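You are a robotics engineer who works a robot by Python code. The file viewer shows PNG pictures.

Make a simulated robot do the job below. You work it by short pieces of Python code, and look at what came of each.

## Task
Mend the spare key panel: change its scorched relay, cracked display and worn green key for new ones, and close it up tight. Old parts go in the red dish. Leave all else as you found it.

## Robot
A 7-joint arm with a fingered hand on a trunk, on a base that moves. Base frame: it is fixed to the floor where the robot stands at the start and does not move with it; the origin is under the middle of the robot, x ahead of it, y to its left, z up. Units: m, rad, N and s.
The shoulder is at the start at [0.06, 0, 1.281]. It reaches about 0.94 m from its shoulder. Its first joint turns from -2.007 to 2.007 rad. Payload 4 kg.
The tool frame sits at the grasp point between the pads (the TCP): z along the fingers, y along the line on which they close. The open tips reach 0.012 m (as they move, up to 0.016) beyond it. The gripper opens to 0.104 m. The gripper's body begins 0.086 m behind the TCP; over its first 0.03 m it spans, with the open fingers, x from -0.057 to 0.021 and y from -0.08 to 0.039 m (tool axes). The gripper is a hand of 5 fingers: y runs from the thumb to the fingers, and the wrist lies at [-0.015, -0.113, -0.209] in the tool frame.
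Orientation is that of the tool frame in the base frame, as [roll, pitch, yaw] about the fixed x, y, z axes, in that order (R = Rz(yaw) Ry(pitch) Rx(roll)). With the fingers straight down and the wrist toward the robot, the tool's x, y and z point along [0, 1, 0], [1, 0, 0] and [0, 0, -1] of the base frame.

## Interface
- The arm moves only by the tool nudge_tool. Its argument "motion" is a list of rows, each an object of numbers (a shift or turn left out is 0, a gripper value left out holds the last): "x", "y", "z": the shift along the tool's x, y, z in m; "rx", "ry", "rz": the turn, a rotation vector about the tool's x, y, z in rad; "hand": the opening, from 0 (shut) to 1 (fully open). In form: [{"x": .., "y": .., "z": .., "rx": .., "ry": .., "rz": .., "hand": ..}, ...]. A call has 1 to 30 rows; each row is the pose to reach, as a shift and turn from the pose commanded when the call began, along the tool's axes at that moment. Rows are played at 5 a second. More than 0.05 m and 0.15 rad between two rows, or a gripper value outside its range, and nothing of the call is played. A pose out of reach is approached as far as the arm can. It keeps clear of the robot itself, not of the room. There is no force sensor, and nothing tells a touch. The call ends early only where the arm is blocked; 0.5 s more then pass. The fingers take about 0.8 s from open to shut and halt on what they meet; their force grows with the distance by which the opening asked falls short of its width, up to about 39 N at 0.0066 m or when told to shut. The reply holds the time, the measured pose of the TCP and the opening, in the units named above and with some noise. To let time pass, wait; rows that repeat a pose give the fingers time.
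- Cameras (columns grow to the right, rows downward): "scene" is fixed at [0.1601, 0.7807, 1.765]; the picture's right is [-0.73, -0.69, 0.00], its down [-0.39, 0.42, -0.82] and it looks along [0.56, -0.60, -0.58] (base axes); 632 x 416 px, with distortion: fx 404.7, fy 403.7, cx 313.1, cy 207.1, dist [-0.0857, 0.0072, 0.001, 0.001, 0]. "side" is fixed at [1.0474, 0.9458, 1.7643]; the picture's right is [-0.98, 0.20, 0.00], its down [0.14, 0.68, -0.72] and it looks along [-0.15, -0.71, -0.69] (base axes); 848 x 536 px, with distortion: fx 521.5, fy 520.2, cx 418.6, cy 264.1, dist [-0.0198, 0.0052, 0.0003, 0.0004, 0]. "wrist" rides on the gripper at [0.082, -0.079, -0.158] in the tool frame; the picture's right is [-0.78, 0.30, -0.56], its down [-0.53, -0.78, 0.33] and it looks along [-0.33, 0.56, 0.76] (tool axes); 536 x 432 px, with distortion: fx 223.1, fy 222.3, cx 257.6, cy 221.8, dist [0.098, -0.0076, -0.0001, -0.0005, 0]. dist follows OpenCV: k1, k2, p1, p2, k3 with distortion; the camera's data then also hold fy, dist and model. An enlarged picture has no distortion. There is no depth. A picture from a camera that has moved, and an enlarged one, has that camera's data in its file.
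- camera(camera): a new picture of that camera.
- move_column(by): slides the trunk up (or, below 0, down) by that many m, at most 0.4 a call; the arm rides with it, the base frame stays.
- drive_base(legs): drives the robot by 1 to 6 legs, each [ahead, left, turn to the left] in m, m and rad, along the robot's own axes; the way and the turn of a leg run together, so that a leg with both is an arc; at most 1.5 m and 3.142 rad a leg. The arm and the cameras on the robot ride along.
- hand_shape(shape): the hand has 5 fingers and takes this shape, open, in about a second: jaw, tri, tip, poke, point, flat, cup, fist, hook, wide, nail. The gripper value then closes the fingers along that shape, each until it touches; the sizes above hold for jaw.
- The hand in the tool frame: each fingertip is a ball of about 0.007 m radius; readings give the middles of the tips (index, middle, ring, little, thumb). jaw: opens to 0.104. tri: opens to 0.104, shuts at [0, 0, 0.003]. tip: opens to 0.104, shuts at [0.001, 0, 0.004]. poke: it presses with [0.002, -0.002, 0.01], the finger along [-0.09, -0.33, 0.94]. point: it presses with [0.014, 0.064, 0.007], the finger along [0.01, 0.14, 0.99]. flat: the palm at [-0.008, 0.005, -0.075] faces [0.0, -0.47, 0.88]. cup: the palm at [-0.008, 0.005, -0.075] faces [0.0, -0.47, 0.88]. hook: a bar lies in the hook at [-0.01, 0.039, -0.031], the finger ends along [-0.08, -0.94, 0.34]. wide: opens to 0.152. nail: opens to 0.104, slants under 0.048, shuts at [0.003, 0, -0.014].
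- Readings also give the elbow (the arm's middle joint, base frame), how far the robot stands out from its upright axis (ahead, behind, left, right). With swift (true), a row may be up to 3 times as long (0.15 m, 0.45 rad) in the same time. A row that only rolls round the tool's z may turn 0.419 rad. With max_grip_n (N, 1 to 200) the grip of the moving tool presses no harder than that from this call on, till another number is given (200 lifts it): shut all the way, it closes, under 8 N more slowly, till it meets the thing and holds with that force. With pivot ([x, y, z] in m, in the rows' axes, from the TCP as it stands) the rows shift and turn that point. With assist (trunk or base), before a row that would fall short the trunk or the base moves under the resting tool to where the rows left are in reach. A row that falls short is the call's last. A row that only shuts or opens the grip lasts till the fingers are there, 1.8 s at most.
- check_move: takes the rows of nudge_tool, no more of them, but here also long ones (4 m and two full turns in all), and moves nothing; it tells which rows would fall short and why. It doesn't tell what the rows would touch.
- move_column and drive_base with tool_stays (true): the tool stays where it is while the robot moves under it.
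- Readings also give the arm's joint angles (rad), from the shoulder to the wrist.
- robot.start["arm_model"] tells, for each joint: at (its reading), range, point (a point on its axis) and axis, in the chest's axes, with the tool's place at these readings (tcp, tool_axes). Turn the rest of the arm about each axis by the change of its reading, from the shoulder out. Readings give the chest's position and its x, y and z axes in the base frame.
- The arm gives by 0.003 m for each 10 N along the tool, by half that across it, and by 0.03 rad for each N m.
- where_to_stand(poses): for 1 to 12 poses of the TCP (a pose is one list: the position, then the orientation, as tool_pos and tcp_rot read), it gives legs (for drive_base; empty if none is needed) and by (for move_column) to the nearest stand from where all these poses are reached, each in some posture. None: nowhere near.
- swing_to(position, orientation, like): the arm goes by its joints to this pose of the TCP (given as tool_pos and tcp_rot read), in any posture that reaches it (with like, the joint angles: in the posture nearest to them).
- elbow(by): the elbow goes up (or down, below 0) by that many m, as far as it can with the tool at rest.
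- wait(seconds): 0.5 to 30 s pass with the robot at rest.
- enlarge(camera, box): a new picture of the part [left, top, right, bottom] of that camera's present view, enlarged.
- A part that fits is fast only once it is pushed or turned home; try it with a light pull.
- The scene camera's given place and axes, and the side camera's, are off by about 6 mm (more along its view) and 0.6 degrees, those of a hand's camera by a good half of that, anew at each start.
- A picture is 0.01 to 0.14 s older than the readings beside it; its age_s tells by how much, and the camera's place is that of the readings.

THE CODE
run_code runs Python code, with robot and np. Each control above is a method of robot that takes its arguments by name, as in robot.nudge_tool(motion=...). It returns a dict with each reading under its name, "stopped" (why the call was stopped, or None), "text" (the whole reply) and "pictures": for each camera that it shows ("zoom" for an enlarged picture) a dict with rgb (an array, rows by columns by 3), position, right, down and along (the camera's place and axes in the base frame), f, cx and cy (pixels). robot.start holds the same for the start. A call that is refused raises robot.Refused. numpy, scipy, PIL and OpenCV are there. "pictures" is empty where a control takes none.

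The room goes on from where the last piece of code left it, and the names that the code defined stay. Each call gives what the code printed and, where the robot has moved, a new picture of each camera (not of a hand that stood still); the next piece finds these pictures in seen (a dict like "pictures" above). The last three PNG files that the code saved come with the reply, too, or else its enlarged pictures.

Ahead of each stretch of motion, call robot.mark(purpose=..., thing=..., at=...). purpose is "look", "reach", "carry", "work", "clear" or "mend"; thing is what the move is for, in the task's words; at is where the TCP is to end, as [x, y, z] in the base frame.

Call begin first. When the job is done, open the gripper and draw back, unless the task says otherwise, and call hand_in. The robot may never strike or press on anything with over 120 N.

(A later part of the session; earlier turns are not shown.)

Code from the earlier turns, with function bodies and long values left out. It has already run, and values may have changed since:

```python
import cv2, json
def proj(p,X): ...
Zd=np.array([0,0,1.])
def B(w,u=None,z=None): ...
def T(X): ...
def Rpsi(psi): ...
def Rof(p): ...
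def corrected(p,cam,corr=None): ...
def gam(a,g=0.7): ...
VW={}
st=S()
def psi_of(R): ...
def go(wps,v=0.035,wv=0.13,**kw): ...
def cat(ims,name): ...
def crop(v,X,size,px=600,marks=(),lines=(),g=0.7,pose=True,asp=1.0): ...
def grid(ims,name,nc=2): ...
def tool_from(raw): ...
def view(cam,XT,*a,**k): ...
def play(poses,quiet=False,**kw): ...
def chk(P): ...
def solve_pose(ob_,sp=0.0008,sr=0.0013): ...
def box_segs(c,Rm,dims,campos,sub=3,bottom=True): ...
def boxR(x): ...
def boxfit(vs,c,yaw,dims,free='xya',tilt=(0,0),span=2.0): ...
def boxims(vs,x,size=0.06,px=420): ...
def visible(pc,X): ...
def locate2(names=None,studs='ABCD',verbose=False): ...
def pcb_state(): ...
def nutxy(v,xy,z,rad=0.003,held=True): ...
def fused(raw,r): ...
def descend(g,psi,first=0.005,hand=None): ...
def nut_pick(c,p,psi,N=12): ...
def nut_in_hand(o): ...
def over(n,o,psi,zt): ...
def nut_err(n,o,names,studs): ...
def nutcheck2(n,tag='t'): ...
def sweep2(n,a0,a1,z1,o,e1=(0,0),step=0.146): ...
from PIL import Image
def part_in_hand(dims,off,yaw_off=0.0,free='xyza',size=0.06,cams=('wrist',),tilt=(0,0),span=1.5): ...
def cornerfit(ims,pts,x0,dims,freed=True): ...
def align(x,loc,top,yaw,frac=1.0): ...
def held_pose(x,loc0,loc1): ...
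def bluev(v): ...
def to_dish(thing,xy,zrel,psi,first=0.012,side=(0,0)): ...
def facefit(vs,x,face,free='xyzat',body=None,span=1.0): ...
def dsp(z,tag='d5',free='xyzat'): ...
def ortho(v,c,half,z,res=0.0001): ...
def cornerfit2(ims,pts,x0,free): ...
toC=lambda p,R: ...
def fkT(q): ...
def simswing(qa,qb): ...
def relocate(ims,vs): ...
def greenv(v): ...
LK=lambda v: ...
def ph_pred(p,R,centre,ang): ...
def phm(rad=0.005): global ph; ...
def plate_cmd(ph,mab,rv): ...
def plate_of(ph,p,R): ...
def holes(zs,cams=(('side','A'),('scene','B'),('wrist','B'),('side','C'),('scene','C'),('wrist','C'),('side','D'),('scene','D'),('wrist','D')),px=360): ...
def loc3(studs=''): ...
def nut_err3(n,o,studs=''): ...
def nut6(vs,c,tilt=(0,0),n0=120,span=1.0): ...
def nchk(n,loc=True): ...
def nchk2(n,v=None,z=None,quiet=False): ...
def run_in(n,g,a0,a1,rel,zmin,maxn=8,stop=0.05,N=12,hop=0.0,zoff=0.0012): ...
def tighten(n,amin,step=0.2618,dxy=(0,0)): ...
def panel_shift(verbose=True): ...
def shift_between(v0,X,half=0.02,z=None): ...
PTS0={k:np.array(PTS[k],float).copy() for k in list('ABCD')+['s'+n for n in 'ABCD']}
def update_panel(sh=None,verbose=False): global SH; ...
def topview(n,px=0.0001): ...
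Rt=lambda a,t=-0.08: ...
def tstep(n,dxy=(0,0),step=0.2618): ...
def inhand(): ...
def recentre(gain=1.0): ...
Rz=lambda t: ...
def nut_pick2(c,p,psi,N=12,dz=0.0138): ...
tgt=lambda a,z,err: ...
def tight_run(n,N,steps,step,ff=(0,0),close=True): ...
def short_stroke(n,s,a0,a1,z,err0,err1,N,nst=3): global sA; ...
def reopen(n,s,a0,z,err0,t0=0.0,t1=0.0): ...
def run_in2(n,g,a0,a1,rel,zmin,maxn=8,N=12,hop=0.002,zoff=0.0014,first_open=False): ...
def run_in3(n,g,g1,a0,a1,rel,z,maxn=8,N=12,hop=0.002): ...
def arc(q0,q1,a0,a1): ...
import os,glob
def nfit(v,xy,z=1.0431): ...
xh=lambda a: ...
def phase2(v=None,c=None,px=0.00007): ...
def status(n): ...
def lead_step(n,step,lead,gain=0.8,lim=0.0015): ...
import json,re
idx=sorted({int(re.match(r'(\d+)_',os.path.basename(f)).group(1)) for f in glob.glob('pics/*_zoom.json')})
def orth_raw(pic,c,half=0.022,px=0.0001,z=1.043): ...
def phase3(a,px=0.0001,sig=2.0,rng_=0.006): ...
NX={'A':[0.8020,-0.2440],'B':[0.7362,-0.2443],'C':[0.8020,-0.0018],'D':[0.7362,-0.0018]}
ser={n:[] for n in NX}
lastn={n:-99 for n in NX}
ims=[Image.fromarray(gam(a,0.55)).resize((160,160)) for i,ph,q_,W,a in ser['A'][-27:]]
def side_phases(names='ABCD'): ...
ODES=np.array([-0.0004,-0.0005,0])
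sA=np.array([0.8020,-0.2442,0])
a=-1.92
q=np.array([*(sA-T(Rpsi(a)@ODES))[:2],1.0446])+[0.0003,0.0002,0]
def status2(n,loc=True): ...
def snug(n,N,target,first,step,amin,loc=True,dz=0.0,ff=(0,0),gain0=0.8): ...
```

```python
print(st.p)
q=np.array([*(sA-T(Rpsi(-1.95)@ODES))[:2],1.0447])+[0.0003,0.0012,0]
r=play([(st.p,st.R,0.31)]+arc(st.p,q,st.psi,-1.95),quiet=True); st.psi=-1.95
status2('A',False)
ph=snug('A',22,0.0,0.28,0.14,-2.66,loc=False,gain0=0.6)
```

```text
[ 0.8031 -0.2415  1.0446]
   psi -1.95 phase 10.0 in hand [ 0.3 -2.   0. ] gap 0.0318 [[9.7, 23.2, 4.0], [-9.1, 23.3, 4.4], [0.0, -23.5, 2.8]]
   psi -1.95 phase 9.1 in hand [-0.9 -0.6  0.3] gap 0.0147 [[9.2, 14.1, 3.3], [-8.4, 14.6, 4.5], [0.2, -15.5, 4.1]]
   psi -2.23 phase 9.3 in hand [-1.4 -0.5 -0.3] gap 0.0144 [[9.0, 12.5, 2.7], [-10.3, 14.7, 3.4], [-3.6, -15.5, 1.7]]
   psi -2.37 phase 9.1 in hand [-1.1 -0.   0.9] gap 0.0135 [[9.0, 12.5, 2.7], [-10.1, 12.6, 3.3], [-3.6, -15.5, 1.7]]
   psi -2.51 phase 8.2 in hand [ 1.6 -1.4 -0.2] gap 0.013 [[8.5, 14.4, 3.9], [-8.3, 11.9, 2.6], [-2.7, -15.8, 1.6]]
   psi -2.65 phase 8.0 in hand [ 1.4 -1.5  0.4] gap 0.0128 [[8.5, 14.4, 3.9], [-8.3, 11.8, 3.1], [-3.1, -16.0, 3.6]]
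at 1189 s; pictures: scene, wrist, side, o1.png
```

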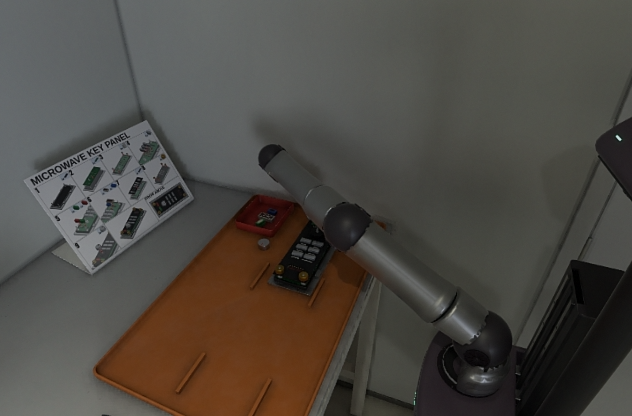

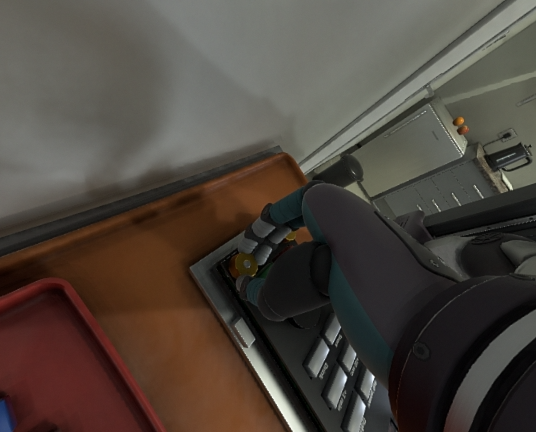

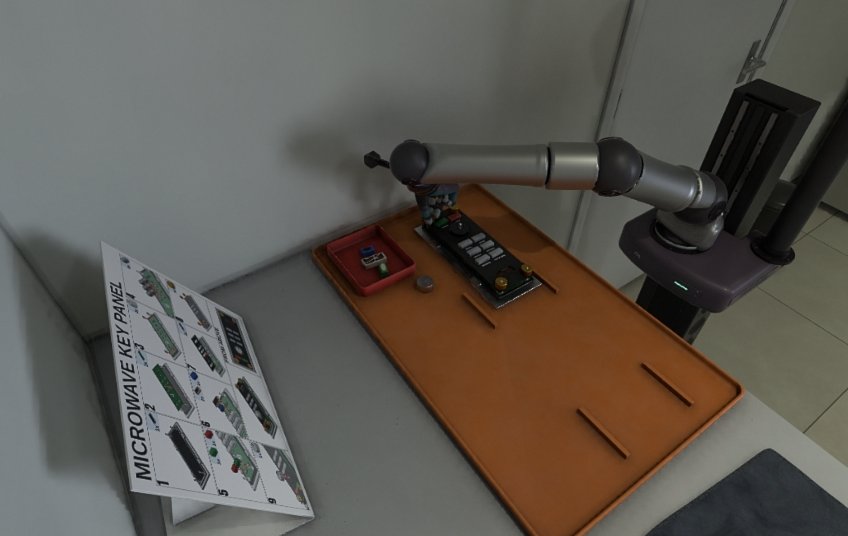

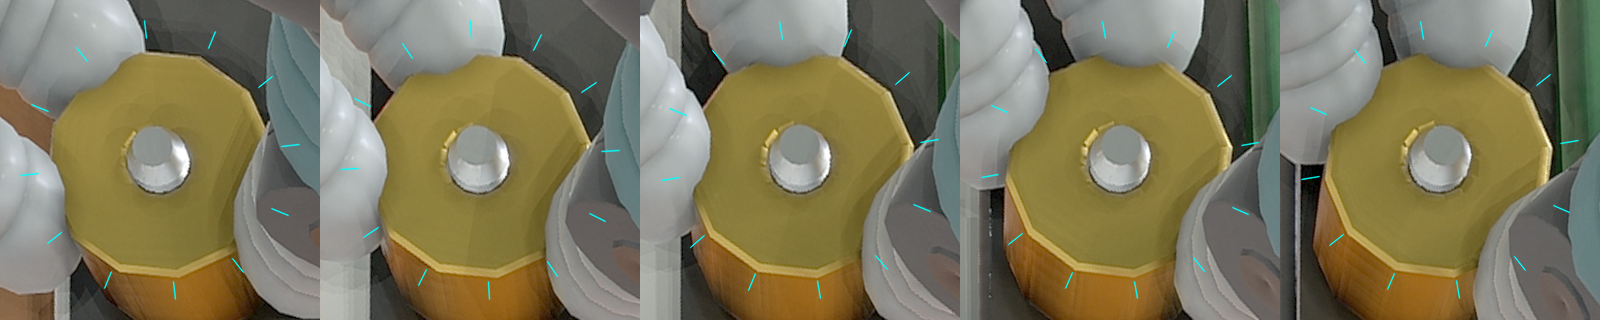

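```python
robot.mark(purpose='clear',thing='nut of the key panel',at=B(*(st.p+[0,0,0.026])).tolist())
r=play([(st.p,st.R,0.33),(st.p+[0,0,0.010],st.R,None),(st.p+[0,0.004,0.027],Rpsi(st.psi+0.1),None)],quiet=True); st.psi+=0.1
sD=np.array([0.7362,-0.0018,0]); a=-1.3
q=np.array([*(sD-T(Rpsi(a)@ODES))[:2],1.0452])
robot.mark(purpose='mend',thing='nut of the key panel',at=B(*q).tolist())
r=go([(q+[0.012,-0.03,0.032],a-0.1,0.35),(q+[0,0,0.016],a,None,0.02),(q+[0,0,0.004],a,None,0.012),(q,a,None,0.004)],wv=0.145); st.psi=a
ph,im=status2('D'); print(st.nut['c'],st.nut['rel'],r['joint angles']); im.save('o1.png')
```

```text
t=1194.2 [ 0.7376 -0.0024  1.0457] psi -1.302 gap 0.0365 err mm [ 0.9 -0.3  0.5] mrad [-2.  1. -2.] 
   located [ 0.736  -0.0045  1.0441] psi -1.3016 tilt [-0.0019 -0.0006] vs cmd [-0.7 -2.3 -1.1] vs reading [-1.6 -2.  -1.6] ['Ldef', 'L1', 'Ldr', 'Lsn', 'Lsta', 'Lsto', 'sA', 'sB'] rms mm 0.21
   psi -1.30 phase 25.2 in hand [ 0.5 -1.8  1. ] gap 0.0365 [[9.2, 24.9, 4.3], [-9.0, 25.3, 2.9], [0.7, -26.0, 3.2]]
[ 0.736  -0.0026  1.0431] 0.005834426879884891 [-0.831, 0.312, -0.887, 1.871, -0.475, 0.934, 1.555]
at 1194 s; pictures: scene, wrist, side, o1.png
```

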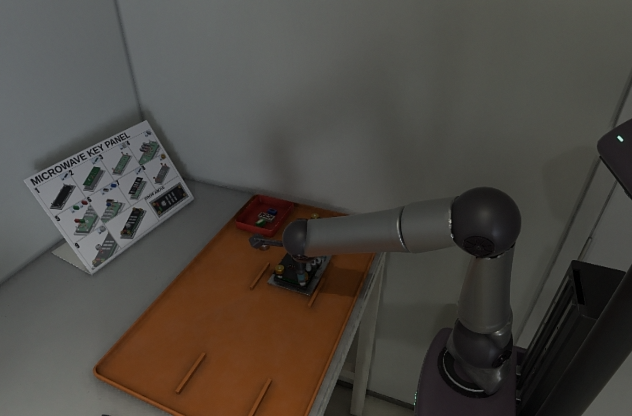

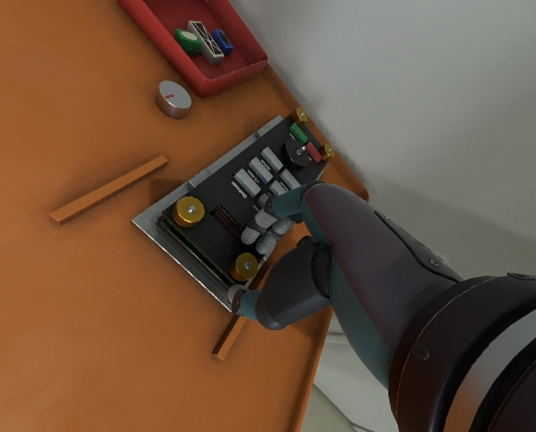

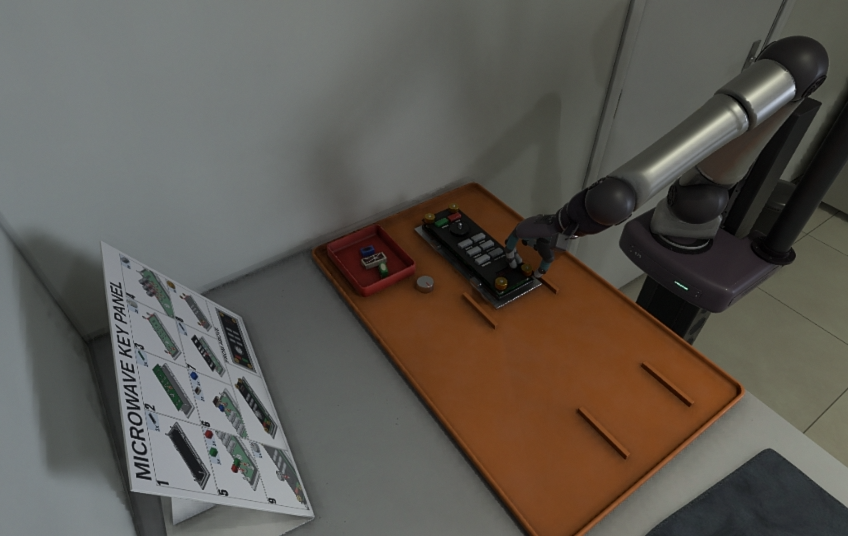

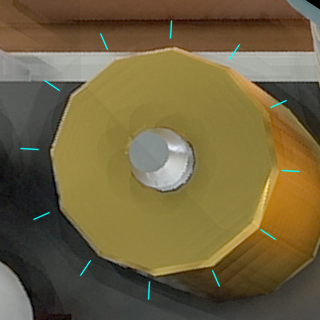

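```python
def snug(n,N,first,step,amin,loc=True,dz=0.0,ff=(0,0),gain0=0.8):
    q=st.p+recentre(gain0)+[0,0,dz]
    play([(q,st.R,None),(q,st.R,0.0)],max_grip_n=N,quiet=True); ph,im=status2(n,loc); ims=[im]; s_=first; still=-1
    while st.psi-s_>=amin-1e-6 and st.last['finger_gap']>0.0105 and abs(inhand()[0])<0.0035:
        rc=np.clip(recentre(0.4),-0.0006,0.0006)+np.array([ff[0],ff[1],0])*s_; m=int(np.ceil(s_/0.147))
        play([(st.p+rc*(i+1)/m,Rz(-s_*(i+1)/m)@st.R,None) for i in range(m)],quiet=True); st.psi-=s_
        new,im=status2(n,loc); ims.append(im); d=(ph-new+8)%30-8; ph=new; s_=step
        still=still+1 if d<2.5 else 0
        if still>=2: break
    cat(ims,'o1.png'); return ph
robot.mark(purpose='work',thing='nut of the key panel',at=B(*st.p).tolist())
ph=snug('D',20,0.28,0.18,-2.35,ff=(0.001,0))
```

```text
located [ 0.7369 -0.003   1.0443] psi -1.3012 tilt [-0.0013  0.0001] vs cmd [-0.2 -2.  -0.9] vs reading [-1.3 -1.5 -0.6] ['Ldef', 'L1', 'L10', 'Ldr', 'Lsn', 'Lsta', 'Lsto', 'sA', 'sB'] rms mm 0.21
   psi -1.30 phase 23.9 in hand [-1.  -0.8  1.5] gap 0.0159 [[9.9, 12.9, 4.0], [-9.8, 13.8, 3.1], [0.5, -16.2, 3.4]]
   located [ 0.7372 -0.0023  1.0445] psi -1.5750 tilt [-0.0004 -0.0009] vs cmd [ 0.1 -1.3 -0.7] vs reading [-0.7 -1.7 -0.3] ['Ldef', 'Lhalf', 'L1', 'L10', 'Ldr', 'Lsn', 'Lsta', 'Lsto', 'sA', 'sB'] rms mm 0.18
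   psi -1.58 phase 24.8 in hand [-1.6  0.1  1.7] gap 0.0138 [[9.6, 12.0, 4.2], [-10.5, 13.7, 2.9], [-2.8, -15.1, 1.8]]
   located [ 0.7367 -0.0028  1.045 ] psi -1.7557 tilt [0.001  0.0035] vs cmd [-0.1 -1.6 -0.2] vs reading [-2.1 -0.1  0.2] ['Ldef', 'Lhalf', 'L1', 'L10', 'Ldr', 'Lsn', 'Lsta', 'sA', 'sB'] rms mm 0.15
   psi -1.76 phase 24.2 in hand [-1.3 -0.2  2.1] gap 0.0128 [[9.6, 12.0, 4.2], [-8.9, 14.0, 2.1], [-3.8, -15.2, 2.3]]
   located [ 0.7357 -0.0034  1.0443] psi -1.9286 tilt [ 0.0015 -0.0013] vs cmd [-0.9 -2.2 -0.9] vs reading [-0.8 -2.4 -0.3] ['Ldef', 'Lhalf', 'L1', 'L10', 'Ldr', 'Lsn', 'Lsta', 'sA', 'sB'] rms mm 0.15
   psi -1.94 phase 23.8 in hand [-0.5 -0.9  1.4] gap 0.0123 [[10.5, 10.9, 3.9], [-8.9, 13.2, 2.2], [-5.7, -15.6, 2.1]]
at 1199 s; pictures: scene, wrist, side, o1.png
```

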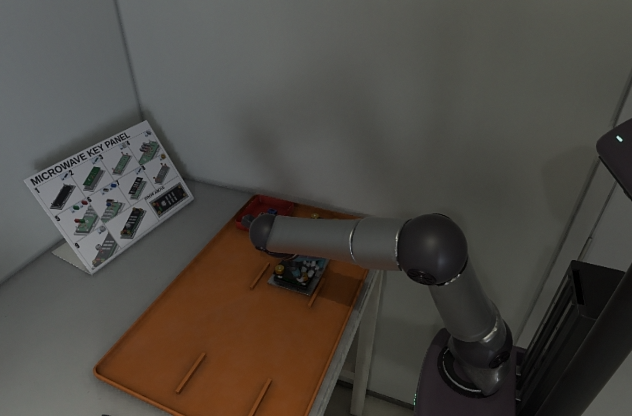

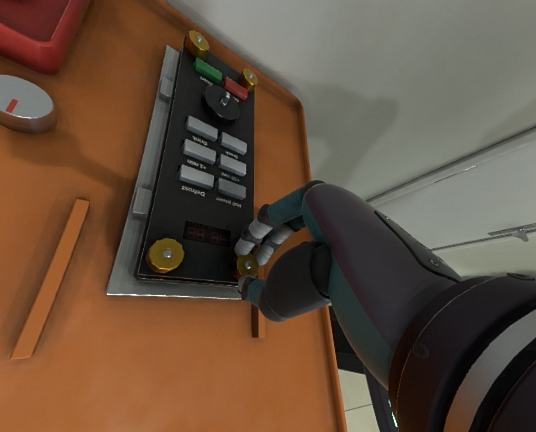

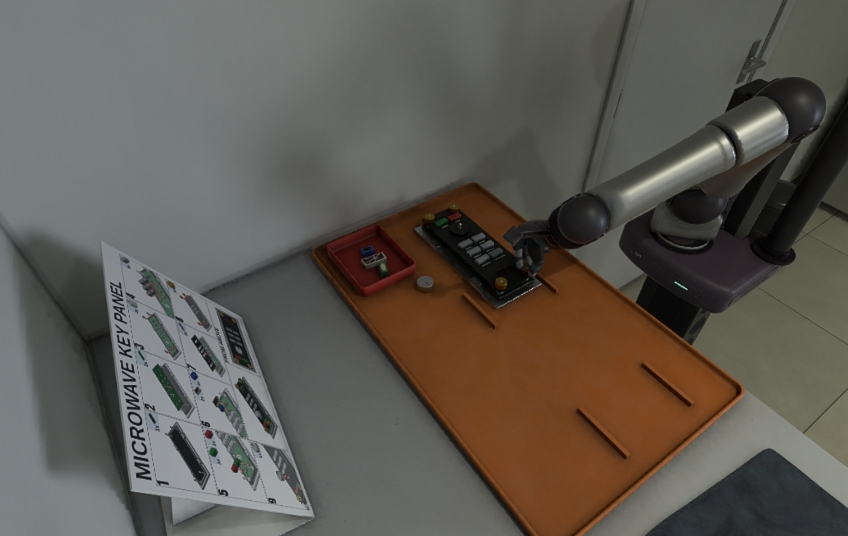

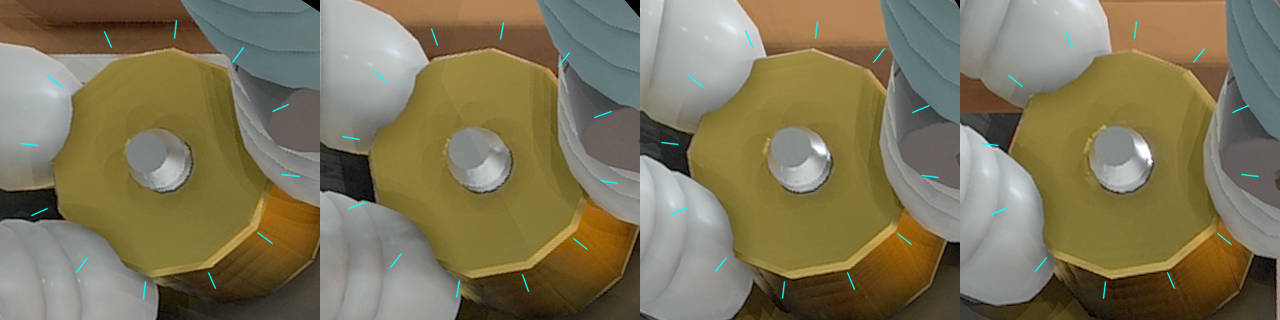

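```python
robot.mark(purpose='clear',thing='nut of the key panel',at=B(*(st.p+[0,0,0.02])).tolist())
r=play([(st.p,st.R,0.33),(st.p+[0,0,0.010],st.R,None),(st.p+[0.004,0,0.021],Rpsi(st.psi+0.1),None)],quiet=True); st.psi+=0.1
sC=np.array([0.8020,-0.0022,0]); a=-1.3
q=np.array([*(sC-T(Rpsi(a)@ODES))[:2],1.0452])+[0,0.001,0]
robot.mark(purpose='mend',thing='nut of the key panel',at=B(*q).tolist())
r=go([(q+[-0.008,0,0.021],a-0.05,0.35),(q+[0,0,0.012],a,None,0.02),(q+[0,0,0.004],a,None,0.012),(q,a,None,0.004)],wv=0.145); st.psi=a
ph,im=status2('C'); print(st.nut['c'],st.nut['rel'],r['joint angles']); c_=nfit(VW['t'],sC[:2])
cat([crop(VW['t'],c_-[0,0,0.002],0.034,425),crop(VW['nC0wr'],np.array([0.8011,-0.0044,1.0411]),0.034,425)],'o1.png')
```

```text
t=1202.5 [ 0.8021 -0.001   1.0479] psi -1.301 gap 0.0371 err mm [-0.4  0.5  2.7] mrad [ 3.  2. -1.] 
   located [ 0.802  -0.0032  1.0455] psi -1.3008 tilt [-0.0013  0.0041] vs cmd [-0.5 -1.7  0.3] vs reading [-0.1 -2.2 -2.4] ['Lsta', 'sA', 'sB'] rms mm 0.24
   psi -1.30 phase 13.3 in hand [ 0.9 -0.8  2.4] gap 0.0371 [[8.5, 25.7, 4.1], [-8.5, 25.4, 3.9], [-0.2, -26.5, 2.4]]
[ 0.8027 -0.0023  1.0431] -0.012341537475583753 [-0.665, 0.487, -0.799, 1.649, -0.326, 0.955, 1.431]
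c [ 0.8026 -0.0023  1.0431] phase 11.3 rel 0.07 scores 0.63 0.65
at 1202 s; pictures: scene, wrist, side, o1.png
```

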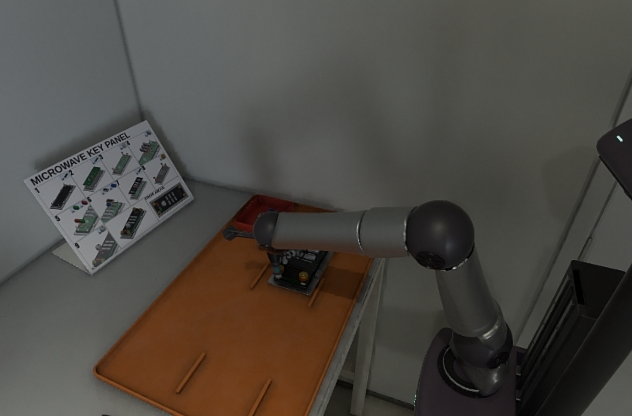

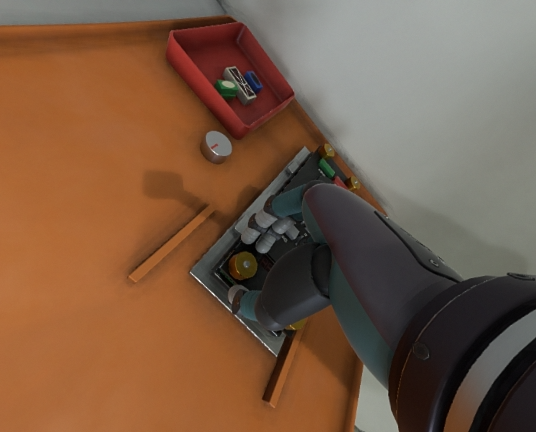

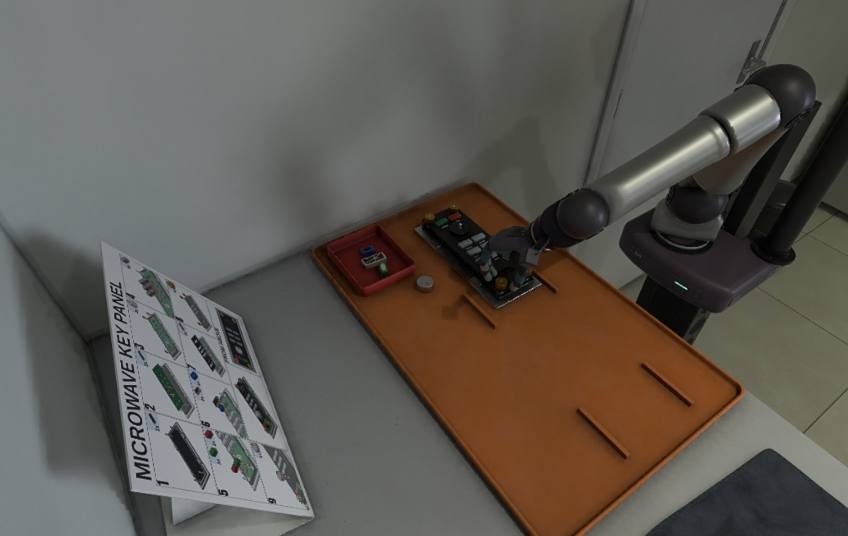

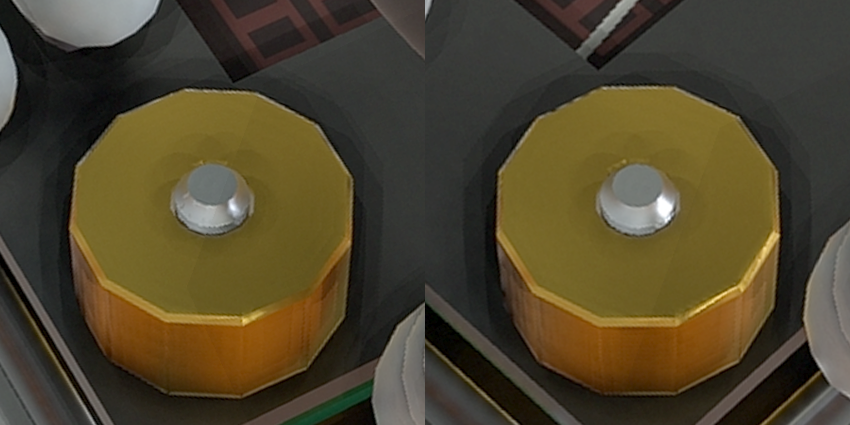

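```python
robot.mark(purpose='work',thing='nut of the key panel',at=B(*st.p).tolist())
ph=snug('C',20,0.28,0.18,-2.35,dz=-0.0010,ff=(0.002,0))
```

```text
located [ 0.8036 -0.0019  1.0439] psi -1.2997 tilt [0.0008 0.0032] vs cmd [ 0.2 -0.8 -0.3] vs reading [ 0.2 -0.9 -1.2] ['sA', 'sB'] rms mm 0.03
   psi -1.30 phase 12.9 in hand [-0.7 -0.5  1.2] gap 0.015 [[7.8, 14.1, 4.2], [-9.9, 12.8, 2.6], [0.6, -16.3, 1.8]]
   located [ 0.803  -0.0031  1.0439] psi -1.5727 tilt [0.0006 0.0013] vs cmd [-0.9 -2.  -0.3] vs reading [-0.3 -1.4 -1.2] ['Ldr', 'Lsta', 'sA', 'sB'] rms mm 0.17
   psi -1.58 phase 12.8 in hand [-1.5 -0.8  1.1] gap 0.0155 [[8.3, 12.9, 3.6], [-7.9, 13.8, 4.0], [-3.7, -16.0, 1.5]]
   located [ 0.803  -0.0032  1.0443] psi -1.7526 tilt [-0.0012 -0.0028] vs cmd [-0.8 -2.1  0.1] vs reading [-0.4 -1.3 -0.8] ['L1', 'Ldr', 'Lsn', 'Lsta', 'sA', 'sB'] rms mm 0.15
   psi -1.76 phase 13.2 in hand [-1.9 -0.8  1.5] gap 0.0136 [[9.4, 11.5, 3.2], [-7.9, 13.8, 4.0], [-4.8, -15.8, 1.6]]
   located [ 0.8043 -0.0079  1.0436] psi -1.9340 tilt [-0.005  -0.0034] vs cmd [ 0.8 -7.1 -0.6] vs reading [-0.4  0.3 -0.8] ['Ldef', 'L1', 'L10', 'Ldr', 'Lsn', 'Lsta', 'sA', 'sB'] rms mm 0.13
   psi -1.94 phase 1.8 in hand [ 3.9 -6.5 -4.7] gap 0.0117 [[6.7, 8.2, 2.7], [-7.9, 10.8, 2.7], [13.1, 2.5, -4.5]]
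at 1208 s; pictures: scene, wrist, side, o1.png
```

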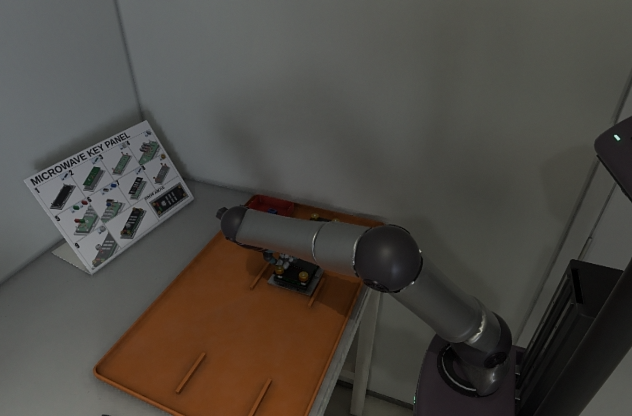

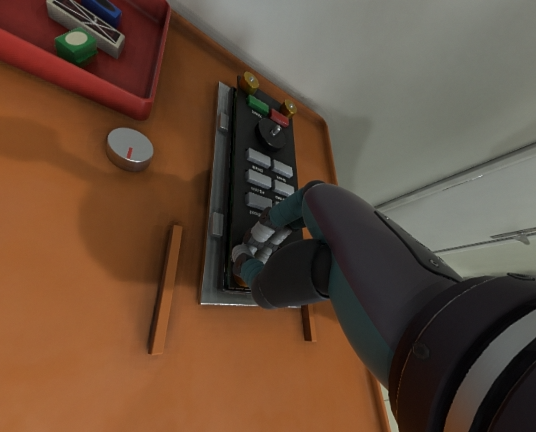

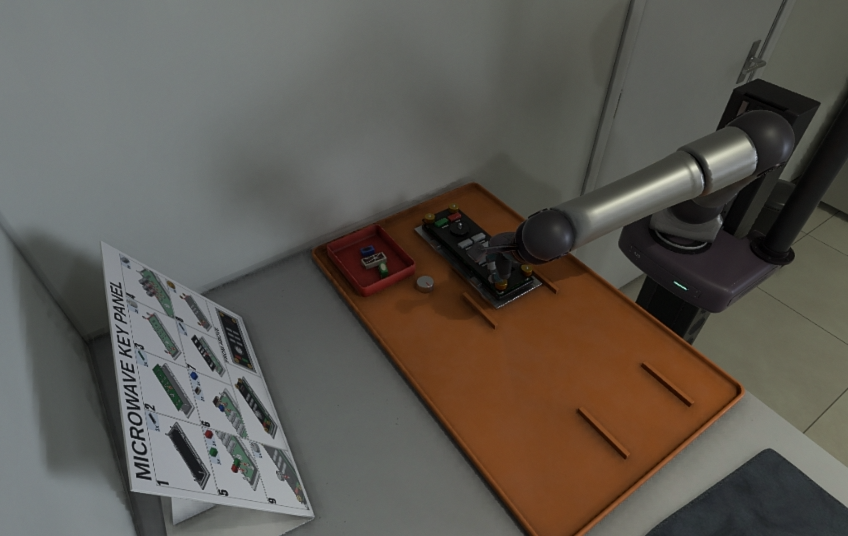

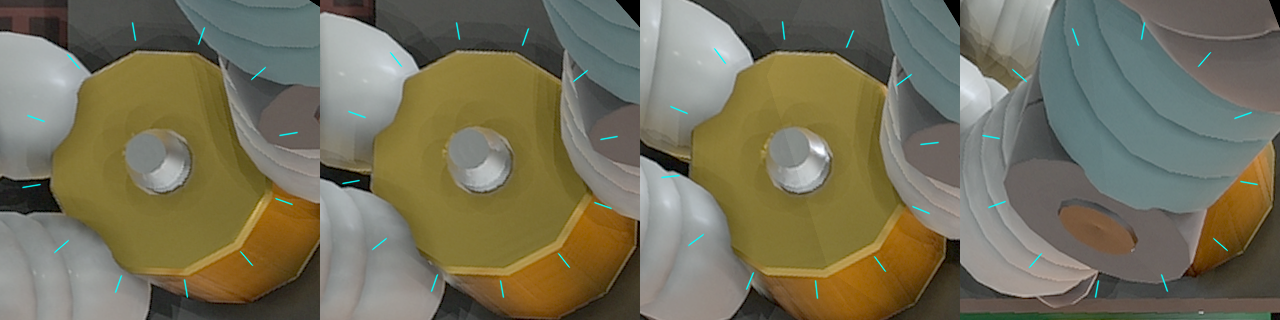

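```python
robot.mark(purpose='clear',thing='nut of the key panel',at=B(*(st.p+[0,0,0.028])).tolist())
p0=st.p.copy()
r=play([(p0+[0,-0.003,0.012],st.R,0.06),(p0+[0,-0.002,0.022],st.R,0.2),(p0+[0.002,0,0.028],st.R,0.35)],max_grip_n=12)
side_phases()
N0={n:np.array([*PTS0['s'+n][:2],1.044]) for n in 'ABCD'}
rows=[]
for i in idx:
    if i>2200: break
    J=json.load(open('pics/%d_zoom.json'%i))
    if J['position'][2]>1.5 or J['f']<700: continue
    Jn={**J,**{k:np.array(J[k]) for k in ('position','right','down','along')}}; p_,R_=tool_from(Jn)
    for n in 'ABCD':
        if np.hypot(*(p_-N0[n])[:2])<0.008 and p_[2]<1.07:
            uv=proj(Jn,B(N0[n]))
            if 120<uv[0]<416 and 100<uv[1]<332: rows.append((i,n,psi_of(R_),p_[2]))
print([(i,n,round(a,2),round(z,4)) for i,n,a,z in rows])
```

```text
t=1208.8 [ 0.8065 -0.0022  1.0711] psi -1.937 gap 0.0353 err mm [ 0.9 -1.4 -1.1] mrad [-3.  3.  3.] 
   A 8.4(0.43) 8.0(0.39)
   B 19.9(0.34) 15.0(0.00)
   C 12.5(0.40) 12.3(0.31)
   D 25.0(0.32) 25.3(0.25)
Traceback (most recent call last):
  File "code275", line 9, in <module>
    J=json.load(open('pics/%d_zoom.json'%i))
                ~~~~^^^^^^^^^^^^^^^^^^^^^^^
FileNotFoundError: [Errno 2] No such file or directory: 'pics/2_zoom.json'
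at 1209 s; pictures: scene, wrist, side, 7489_zoom.png, 7491_zoom.png, 7493_zoom.png
```

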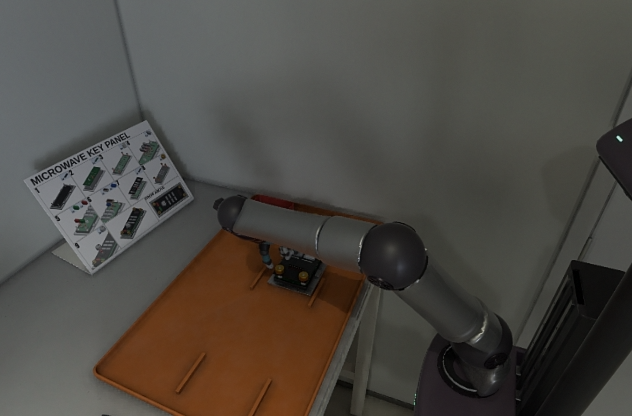

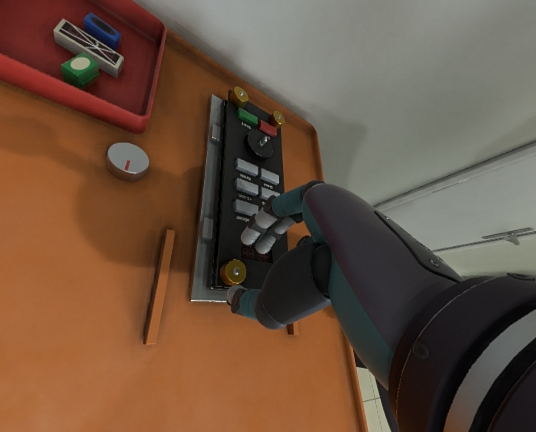

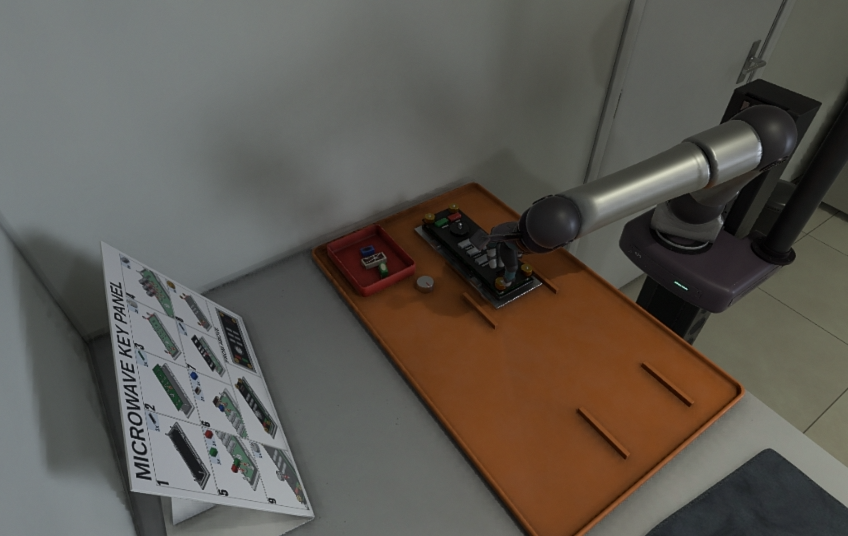

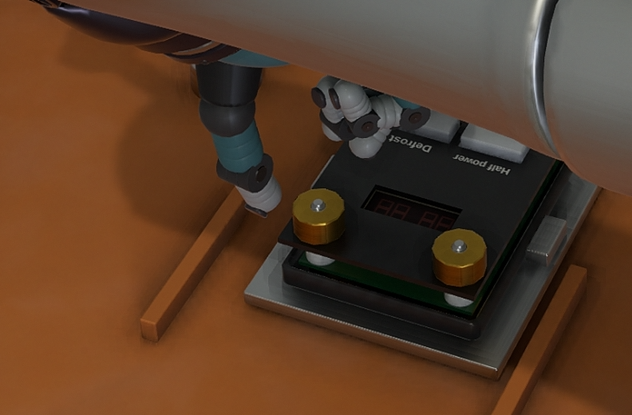

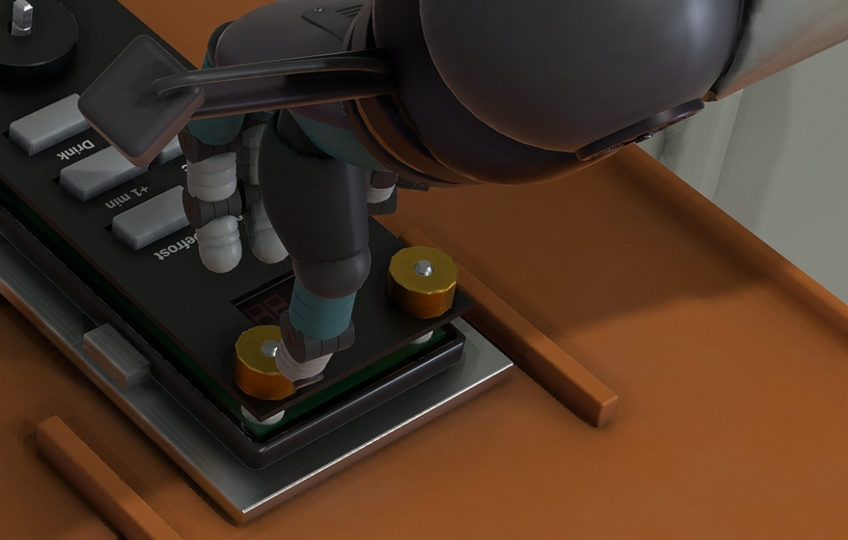

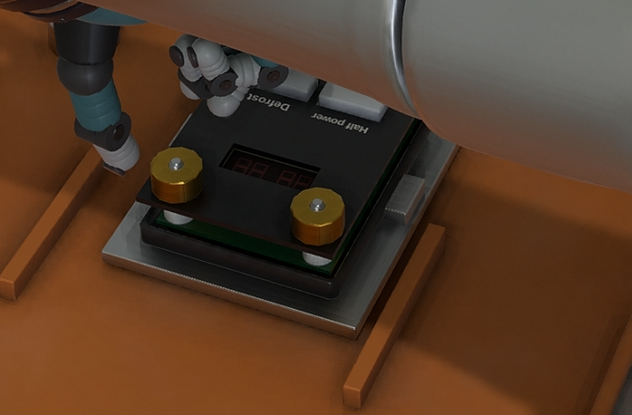

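```python
files=glob.glob('pics/*_zoom.json'); FI=sorted((int(os.path.basename(f).split('_')[0]),f) for f in files); print(FI[:3])
rows=[]
for i,f in FI:
    if i>2200: break
    J=json.load(open(f))
    if J['position'][2]>1.5 or J['f']<700: continue
    Jn={**J,**{k:np.array(J[k]) for k in ('position','right','down','along')}}; p_,R_=tool_from(Jn)
    for n in 'ABCD':
        if np.hypot(*(p_-N0[n])[:2])<0.008 and p_[2]<1.07:
            uv=proj(Jn,B(N0[n]))
            if 150<uv[0]<386 and 120<uv[1]<312: rows.append((i,n,psi_of(R_),p_[2],f))
print([(i,n,round(float(a),2),round(float(z),4)) for i,n,a,z,f in rows])
```

```text
[(2, 'pics/002_zoom.json'), (3, 'pics/003_zoom.json'), (4, 'pics/004_zoom.json')]
[(340, 'C', -1.57, 1.0623), (341, 'C', -1.57, 1.0623), (366, 'C', -1.56, 1.0431), (367, 'C', -1.56, 1.0431), (381, 'C', 1.58, 1.0456), (382, 'C', 1.58, 1.0456), (390, 'C', 1.58, 1.0456), (394, 'C', 1.58, 1.0457), (399, 'C', -2.25, 1.0442), (403, 'C', 2.1, 1.047), (408, 'C', -2.25, 1.0442), (412, 'C', 2.1, 1.0459), (417, 'C', 2.1, 1.0462), (439, 'C', 2.1, 1.0462), (462, 'C', 2.1, 1.0459), (486, 'C', 2.1, 1.0472), (509, 'C', 2.1, 1.049), (532, 'C', 2.1, 1.0512), (555, 'C', 2.1, 1.0697), (556, 'C', 2.1, 1.0697), (588, 'D', -2.35, 1.0619), (589, 'D', -2.35, 1.0619), (624, 'D', 2.35, 1.0464), (642, 'D', 2.36, 1.0469), (661, 'D', 2.35, 1.0456), (679, 'D', 2.35, 1.0465), (697, 'D', 2.35, 1.0466), (715, 'D', 2.35, 1.0496), (733, 'D', 2.35, 1.0696), (734, 'D', 2.35, 1.0696), (756, 'B', -2.7, 1.0637), (757, 'B', -2.7, 1.0637), (778, 'B', -2.7, 1.0466), (806, 'B', 0.15, 1.0522), (829, 'B', -1.0, 1.0436), (852, 'B', 0.05, 1.0437), (868, 'B', -2.7, 1.0454), (893, 'B', 0.15, 1.0479), (920, 'B', 0.15, 1.0475), (946, 'B', 0.15, 1.0475), (972, 'B', 0.15, 1.0476), (998, 'B', 0.15, 1.0459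), (1025, 'B', 0.16, 1.0464), (1052, 'B', 0.15, 1.0473), (1078, 'B', 0.15, 1.0496), (1105, 'A', -2.65, 1.0637), (1106, 'A', -2.65, 1.0637), (1131, 'A', -2.65, 1.044), (1142, 'A', -1.97, 1.0439), (1162, 'A', -2.65, 1.0454), (1181, 'A', 0.16, 1.0477), (1204, 'A', 0.16, 1.0469), (1224, 'A', 0.16, 1.0456), (1244, 'A', 0.16, 1.0481), (1264, 'A', 0.16, 1.0466), (1295, 'A', 0.13, 1.0463), (1313, 'A', 0.12, 1.0466), (1334, 'A', 0.16, 1.048), (1352, 'A', 0.16, 1.0503)]
at 1209 s; pictures: none, as the robot has not moved
```

```python
def v_from(f,X,size=0.045,px=600):
    J=json.load(open(f)); Jn={**J,**{k:np.array(J[k]) for k in ('position','right','down','along')}}; Jn['rgb']=np.array(Image.open(f[:-4]+'png').convert('RGB'))
    pc=corrected(Jn,'wrist'); o=pc['position']; a=B(X)-o; dist=np.linalg.norm(a); a/=dist; rt=np.cross(a,Zd); rt/=np.linalg.norm(rt); dn=np.cross(a,rt); ff=px*dist/size
    v={'position':o,'right':rt,'down':dn,'along':a,'f':ff,'cx':(px-1)/2,'cy':(px-1)/2,'cam':'wrist','raw':{k:Jn[k] for k in ('position','right','down','along')}}
    v['Rloc']=Rof(pc).T@np.stack([rt,dn,a],1); uu,vv=np.meshgrid(np.arange(px),np.arange(px)); P=o+a+((uu-v['cx'])/ff)[...,None]*rt+((vv-v['cy'])/ff)[...,None]*dn
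    q=proj(pc,P).astype(np.float32); v['rgb']=cv2.remap(Jn['rgb'],q[...,0],q[...,1],cv2.INTER_CUBIC); return v
ims=[]; prev=-9
for i,n,a,z,f in rows:
    if i-prev<3: continue
    prev=i
    if not (i<470 or 588<=i<665 or 756<=i<950 or 1105<=i<1230): continue
    v=v_from(f,N0[n]); print(i,n,'psi %.2f'%a,end=' '); 
    try:
        c_=nfit(v,N0[n][:2]); print('      phase2 %.1f'%phase2(v,c_)); ims.append(crop(v,c_-[0,0,0.002],0.034,200))
    except Exception as ex: print(ex)
grid(ims,'o1.png',7)
```

```text
340 C psi -1.57 c [ 0.8007 -0.0066  1.0431] phase 26.6 rel 0.07 scores 0.65 0.69
      phase2 0.5
366 C psi -1.56 c [ 0.8005 -0.0049  1.0431] phase 1.1 rel 0.19 scores 0.58 0.71
      phase2 0.4
381 C psi 1.58 c [ 0.7996 -0.0038  1.0431] phase 27.7 rel 0.32 scores 0.58 0.61
      phase2 28.6
390 C psi 1.58 c [ 0.7996 -0.0036  1.0431] phase 0.3 rel 0.57 scores 0.60 0.67
      phase2 28.6
394 C psi 1.58 c [ 0.7997 -0.0038  1.0431] phase 28.0 rel 0.34 scores 0.57 0.64
      phase2 28.8
399 C psi -2.25 c [ 0.8007 -0.0054  1.0431] phase 0.0 rel 0.47 scores 0.72 0.68
      phase2 28.2
403 C psi 2.10 c [ 0.8006 -0.0035  1.0431] phase 4.4 rel 0.90 scores 0.54 0.60
      phase2 3.7
408 C psi -2.25 c [ 0.7991 -0.0054  1.0431] phase 30.0 rel 0.91 scores 0.69 0.63
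      phase2 4.5
412 C psi 2.10 c [ 0.8014 -0.0038  1.0431] phase 10.4 rel 1.77 scores 0.56 0.84
      phase2 9.4
417 C psi 2.10 c [ 0.7999 -0.0043  1.0431] phase 9.9 rel 1.77 scores 0.57 0.80
      phase2 10.0
439 C psi 2.10 c [ 0.7999 -0.0043  1.0431] phase 9.8 rel 1.76 scores 0.56 0.81
      phase2 9.9
462 C psi 2.10 c [ 0.7995 -0.0038  1.0431] phase 17.3 rel 2.38 scores 0.57 0.84
      phase2 17.3
588 D psi -2.35 c [ 0.7344 -0.0054  1.0431] phase 1.5 rel -0.02 scores 0.63 0.63
      phase2 0.9
624 D psi 2.35 c [ 0.7333 -0.0042  1.0431] phase 28.6 rel 0.47 scores 0.83 0.99
      phase2 29.0
642 D psi 2.36 c [ 0.7336 -0.004   1.0431] phase 24.4 rel 1.16 scores 0.84 0.99
      phase2 24.9
661 D psi 2.35 c [ 0.7346 -0.0028  1.0431] phase 22.7 rel 2.07 scores 0.87 0.99
      phase2 22.6
756 B psi -2.70 c [ 0.7347 -0.248   1.0431] phase 1.5 rel 0.08 scores 0.69 0.60
      phase2 0.7
778 B psi -2.70 c [ 0.735  -0.2468  1.0431] phase 1.5 rel -0.11 scores 0.70 0.65
      phase2 0.4
806 B psi 0.15 c [ 0.7379 -0.247   1.0431] phase 5.8 rel 2.62 scores 0.55 0.37
      phase2 3.4
829 B psi -1.00 c [ 0.7358 -0.2467  1.0431] phase 5.1 rel 0.34 scores 0.63 0.71
      phase2 3.9
852 B psi 0.05 c [ 0.7366 -0.2466  1.0431] phase 4.7 rel 0.59 scores 0.70 0.73
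      phase2 2.0
868 B psi -2.70 c [ 0.7354 -0.2469  1.0431] phase 1.8 rel 0.58 scores 0.75 0.65
      phase2 2.1
893 B psi 0.15 c [ 0.7355 -0.2471  1.0431] phase 12.4 rel 0.82 scores 0.68 0.74
      phase2 16.4
920 B psi 0.15 c [ 0.735  -0.2484  1.0431] phase 15.3 rel 1.04 scores 0.68 0.85
      phase2 26.9
946 B psi 0.15 c [ 0.7375 -0.2479  1.0431] phase 4.7 rel 1.92 scores 0.69 0.78
      phase2 6.1
1105 A psi -2.65 c [ 0.8014 -0.2473  1.0431] phase 0.8 rel 0.20 scores 0.81 0.56
      phase2 1.1
1131 A psi -2.65 c [ 0.8013 -0.2474  1.0431] phase 1.5 rel -0.02 scores 0.75 0.65
      phase2 0.5
1142 A psi -1.97 c [ 0.8    -0.2474  1.0431] phase 3.4 rel 0.11 scores 0.66 0.63
      phase2 4.8
1162 A psi -2.65 c [ 0.8001 -0.2479  1.0431] phase 8.2 rel 0.19 scores 0.77 0.67
      phase2 6.2
1181 A psi 0.16 c [ 0.8028 -0.2471  1.0431] phase 4.6 rel 0.55 scores 0.61 0.75
      phase2 1.0
1204 A psi 0.16 c [ 0.8015 -0.2456  1.0431] phase 12.3 rel 1.13 scores 0.63 0.80
      phase2 9.3
1224 A psi 0.16 c [ 0.8023 -0.2476  1.0431] phase 13.8 rel 1.38 scores 0.66 0.81
      phase2 15.6
at 1209 s; pictures: o1.png
```

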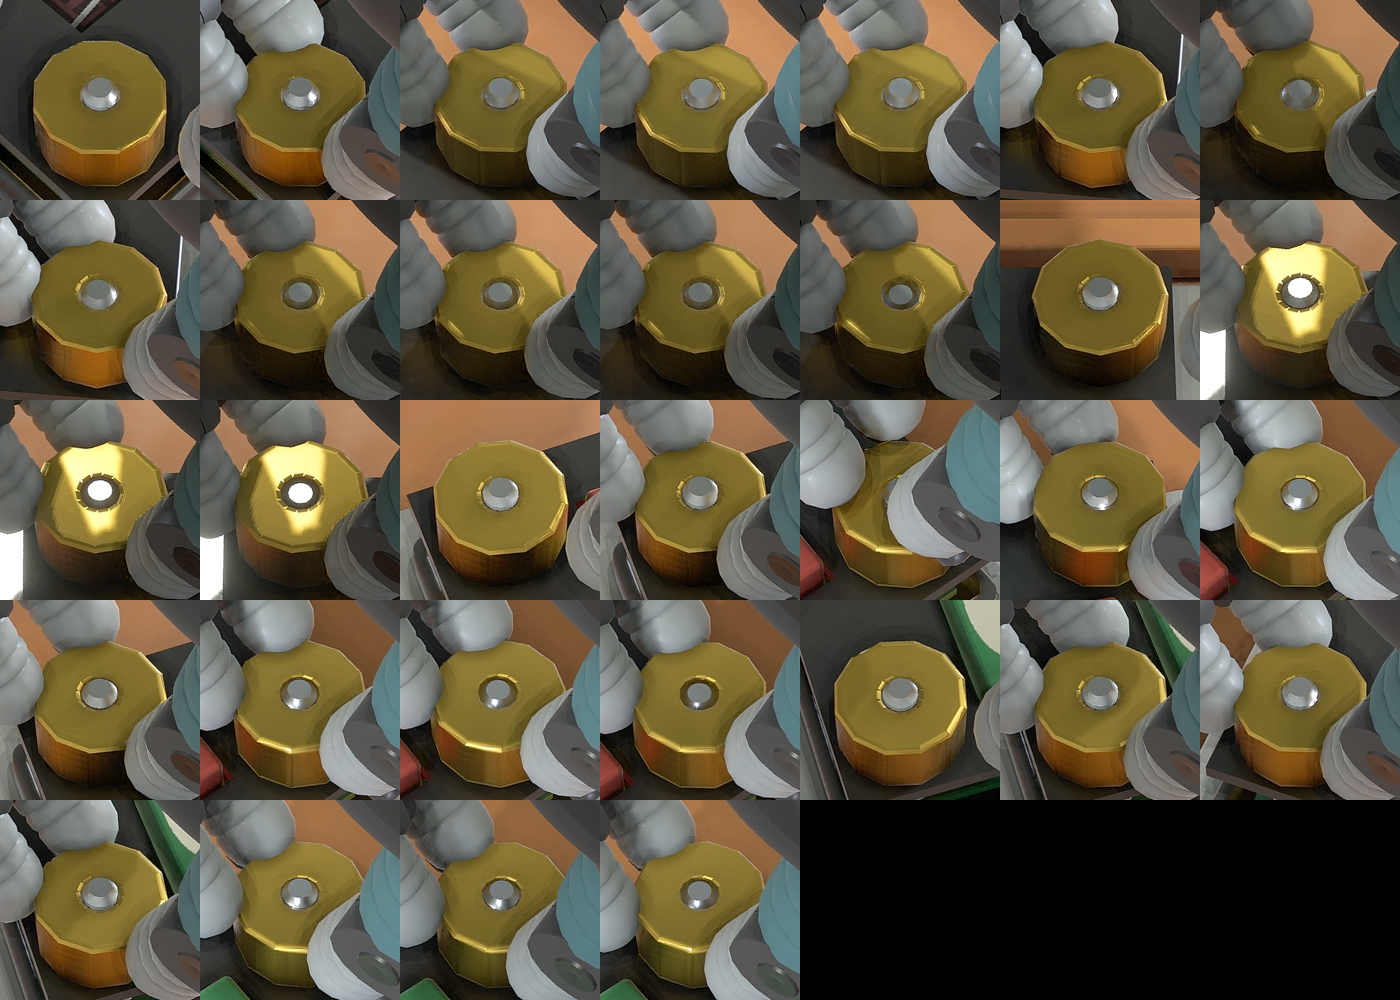

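```python
mv=update_panel(); loc3('AB')
SHF=np.array([0.7692,-0.1785,1.052]); ims=[]
def gridded(v,c,z,half=0.012,px=0.00006):
    a=gam(ortho(v,c,(half,half),z,px),0.6).copy(); m=a.shape[0]//2
    for k in range(-2,3):
        d=int(round(k*0.005/px)); col=(0,255,255) if k==0 else (0,120,120)
        cv2.line(a,(m+d,0),(m+d,25),col,1); cv2.line(a,(0,m+d),(25,m+d),col,1); cv2.line(a,(m+d,2*m-25),(m+d,2*m),col,1); cv2.line(a,(2*m-25,m+d),(2*m,m+d),col,1)
    cv2.drawMarker(a,(m,m),(0,255,255),cv2.MARKER_CROSS,12,1); return Image.fromarray(a)
vs=[view('wrist',SHF,0.04,500),view('side',SHF,0.04,300),view('scene',SHF,0.04,300)]
for i,f in FI:
    if i in range(6740,7075):
        J=json.load(open(f))
        if J['position'][2]<1.5 and J['f']>1200:
            uv=proj(J,B(SHF))
            if 60<uv[0]<476 and 60<uv[1]<372: lastf=f; cand=globals().setdefault('cand',[]); cand.append(f)
print(cand[:3],cand[-3:])
vs+= [v_from(cand[0],SHF,0.04,500),v_from(cand[len(cand)//2],SHF,0.04,500),v_from(cand[-1],SHF,0.04,500)]
grid([gridded(v,SHF,1.052) for v in vs],'o1.png',3)
KP=np.array([0.906,-0.109,1.0127]); vk=[view('wrist',KP,0.06,500),view('side',KP,0.06,400)]
cat([gridded(v,KP,1.0127,0.022,0.0001) for v in vk]+[crop(VW['k1wr'],np.array([0.7688,-0.1812,1.0585]),0.05,440),gridded(VW['k1wr'],np.array([0.7688,-0.1812,1.0585]),1.0585,0.022,0.0001)],'o2.png')
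```

```text
plate shift mm [0.7  2.97] turn mrad -6.0 n 6
   located [ 0.8047 -0.003   1.0708] psi -1.9335 tilt [-0.0053 -0.0003] vs cmd [-0.9 -2.2 -1.4] vs reading [-1.9 -0.8 -0.3] ['Ldef', 'L1', 'Ldr', 'Lsn', 'Lsta', 'sA', 'sB'] rms mm 0.14
['pics/6748_zoom.json', 'pics/6763_zoom.json', 'pics/6779_zoom.json'] ['pics/6969_zoom.json', 'pics/7017_zoom.json', 'pics/7067_zoom.json']
at 1209 s; pictures: o1.png, o2.png
```

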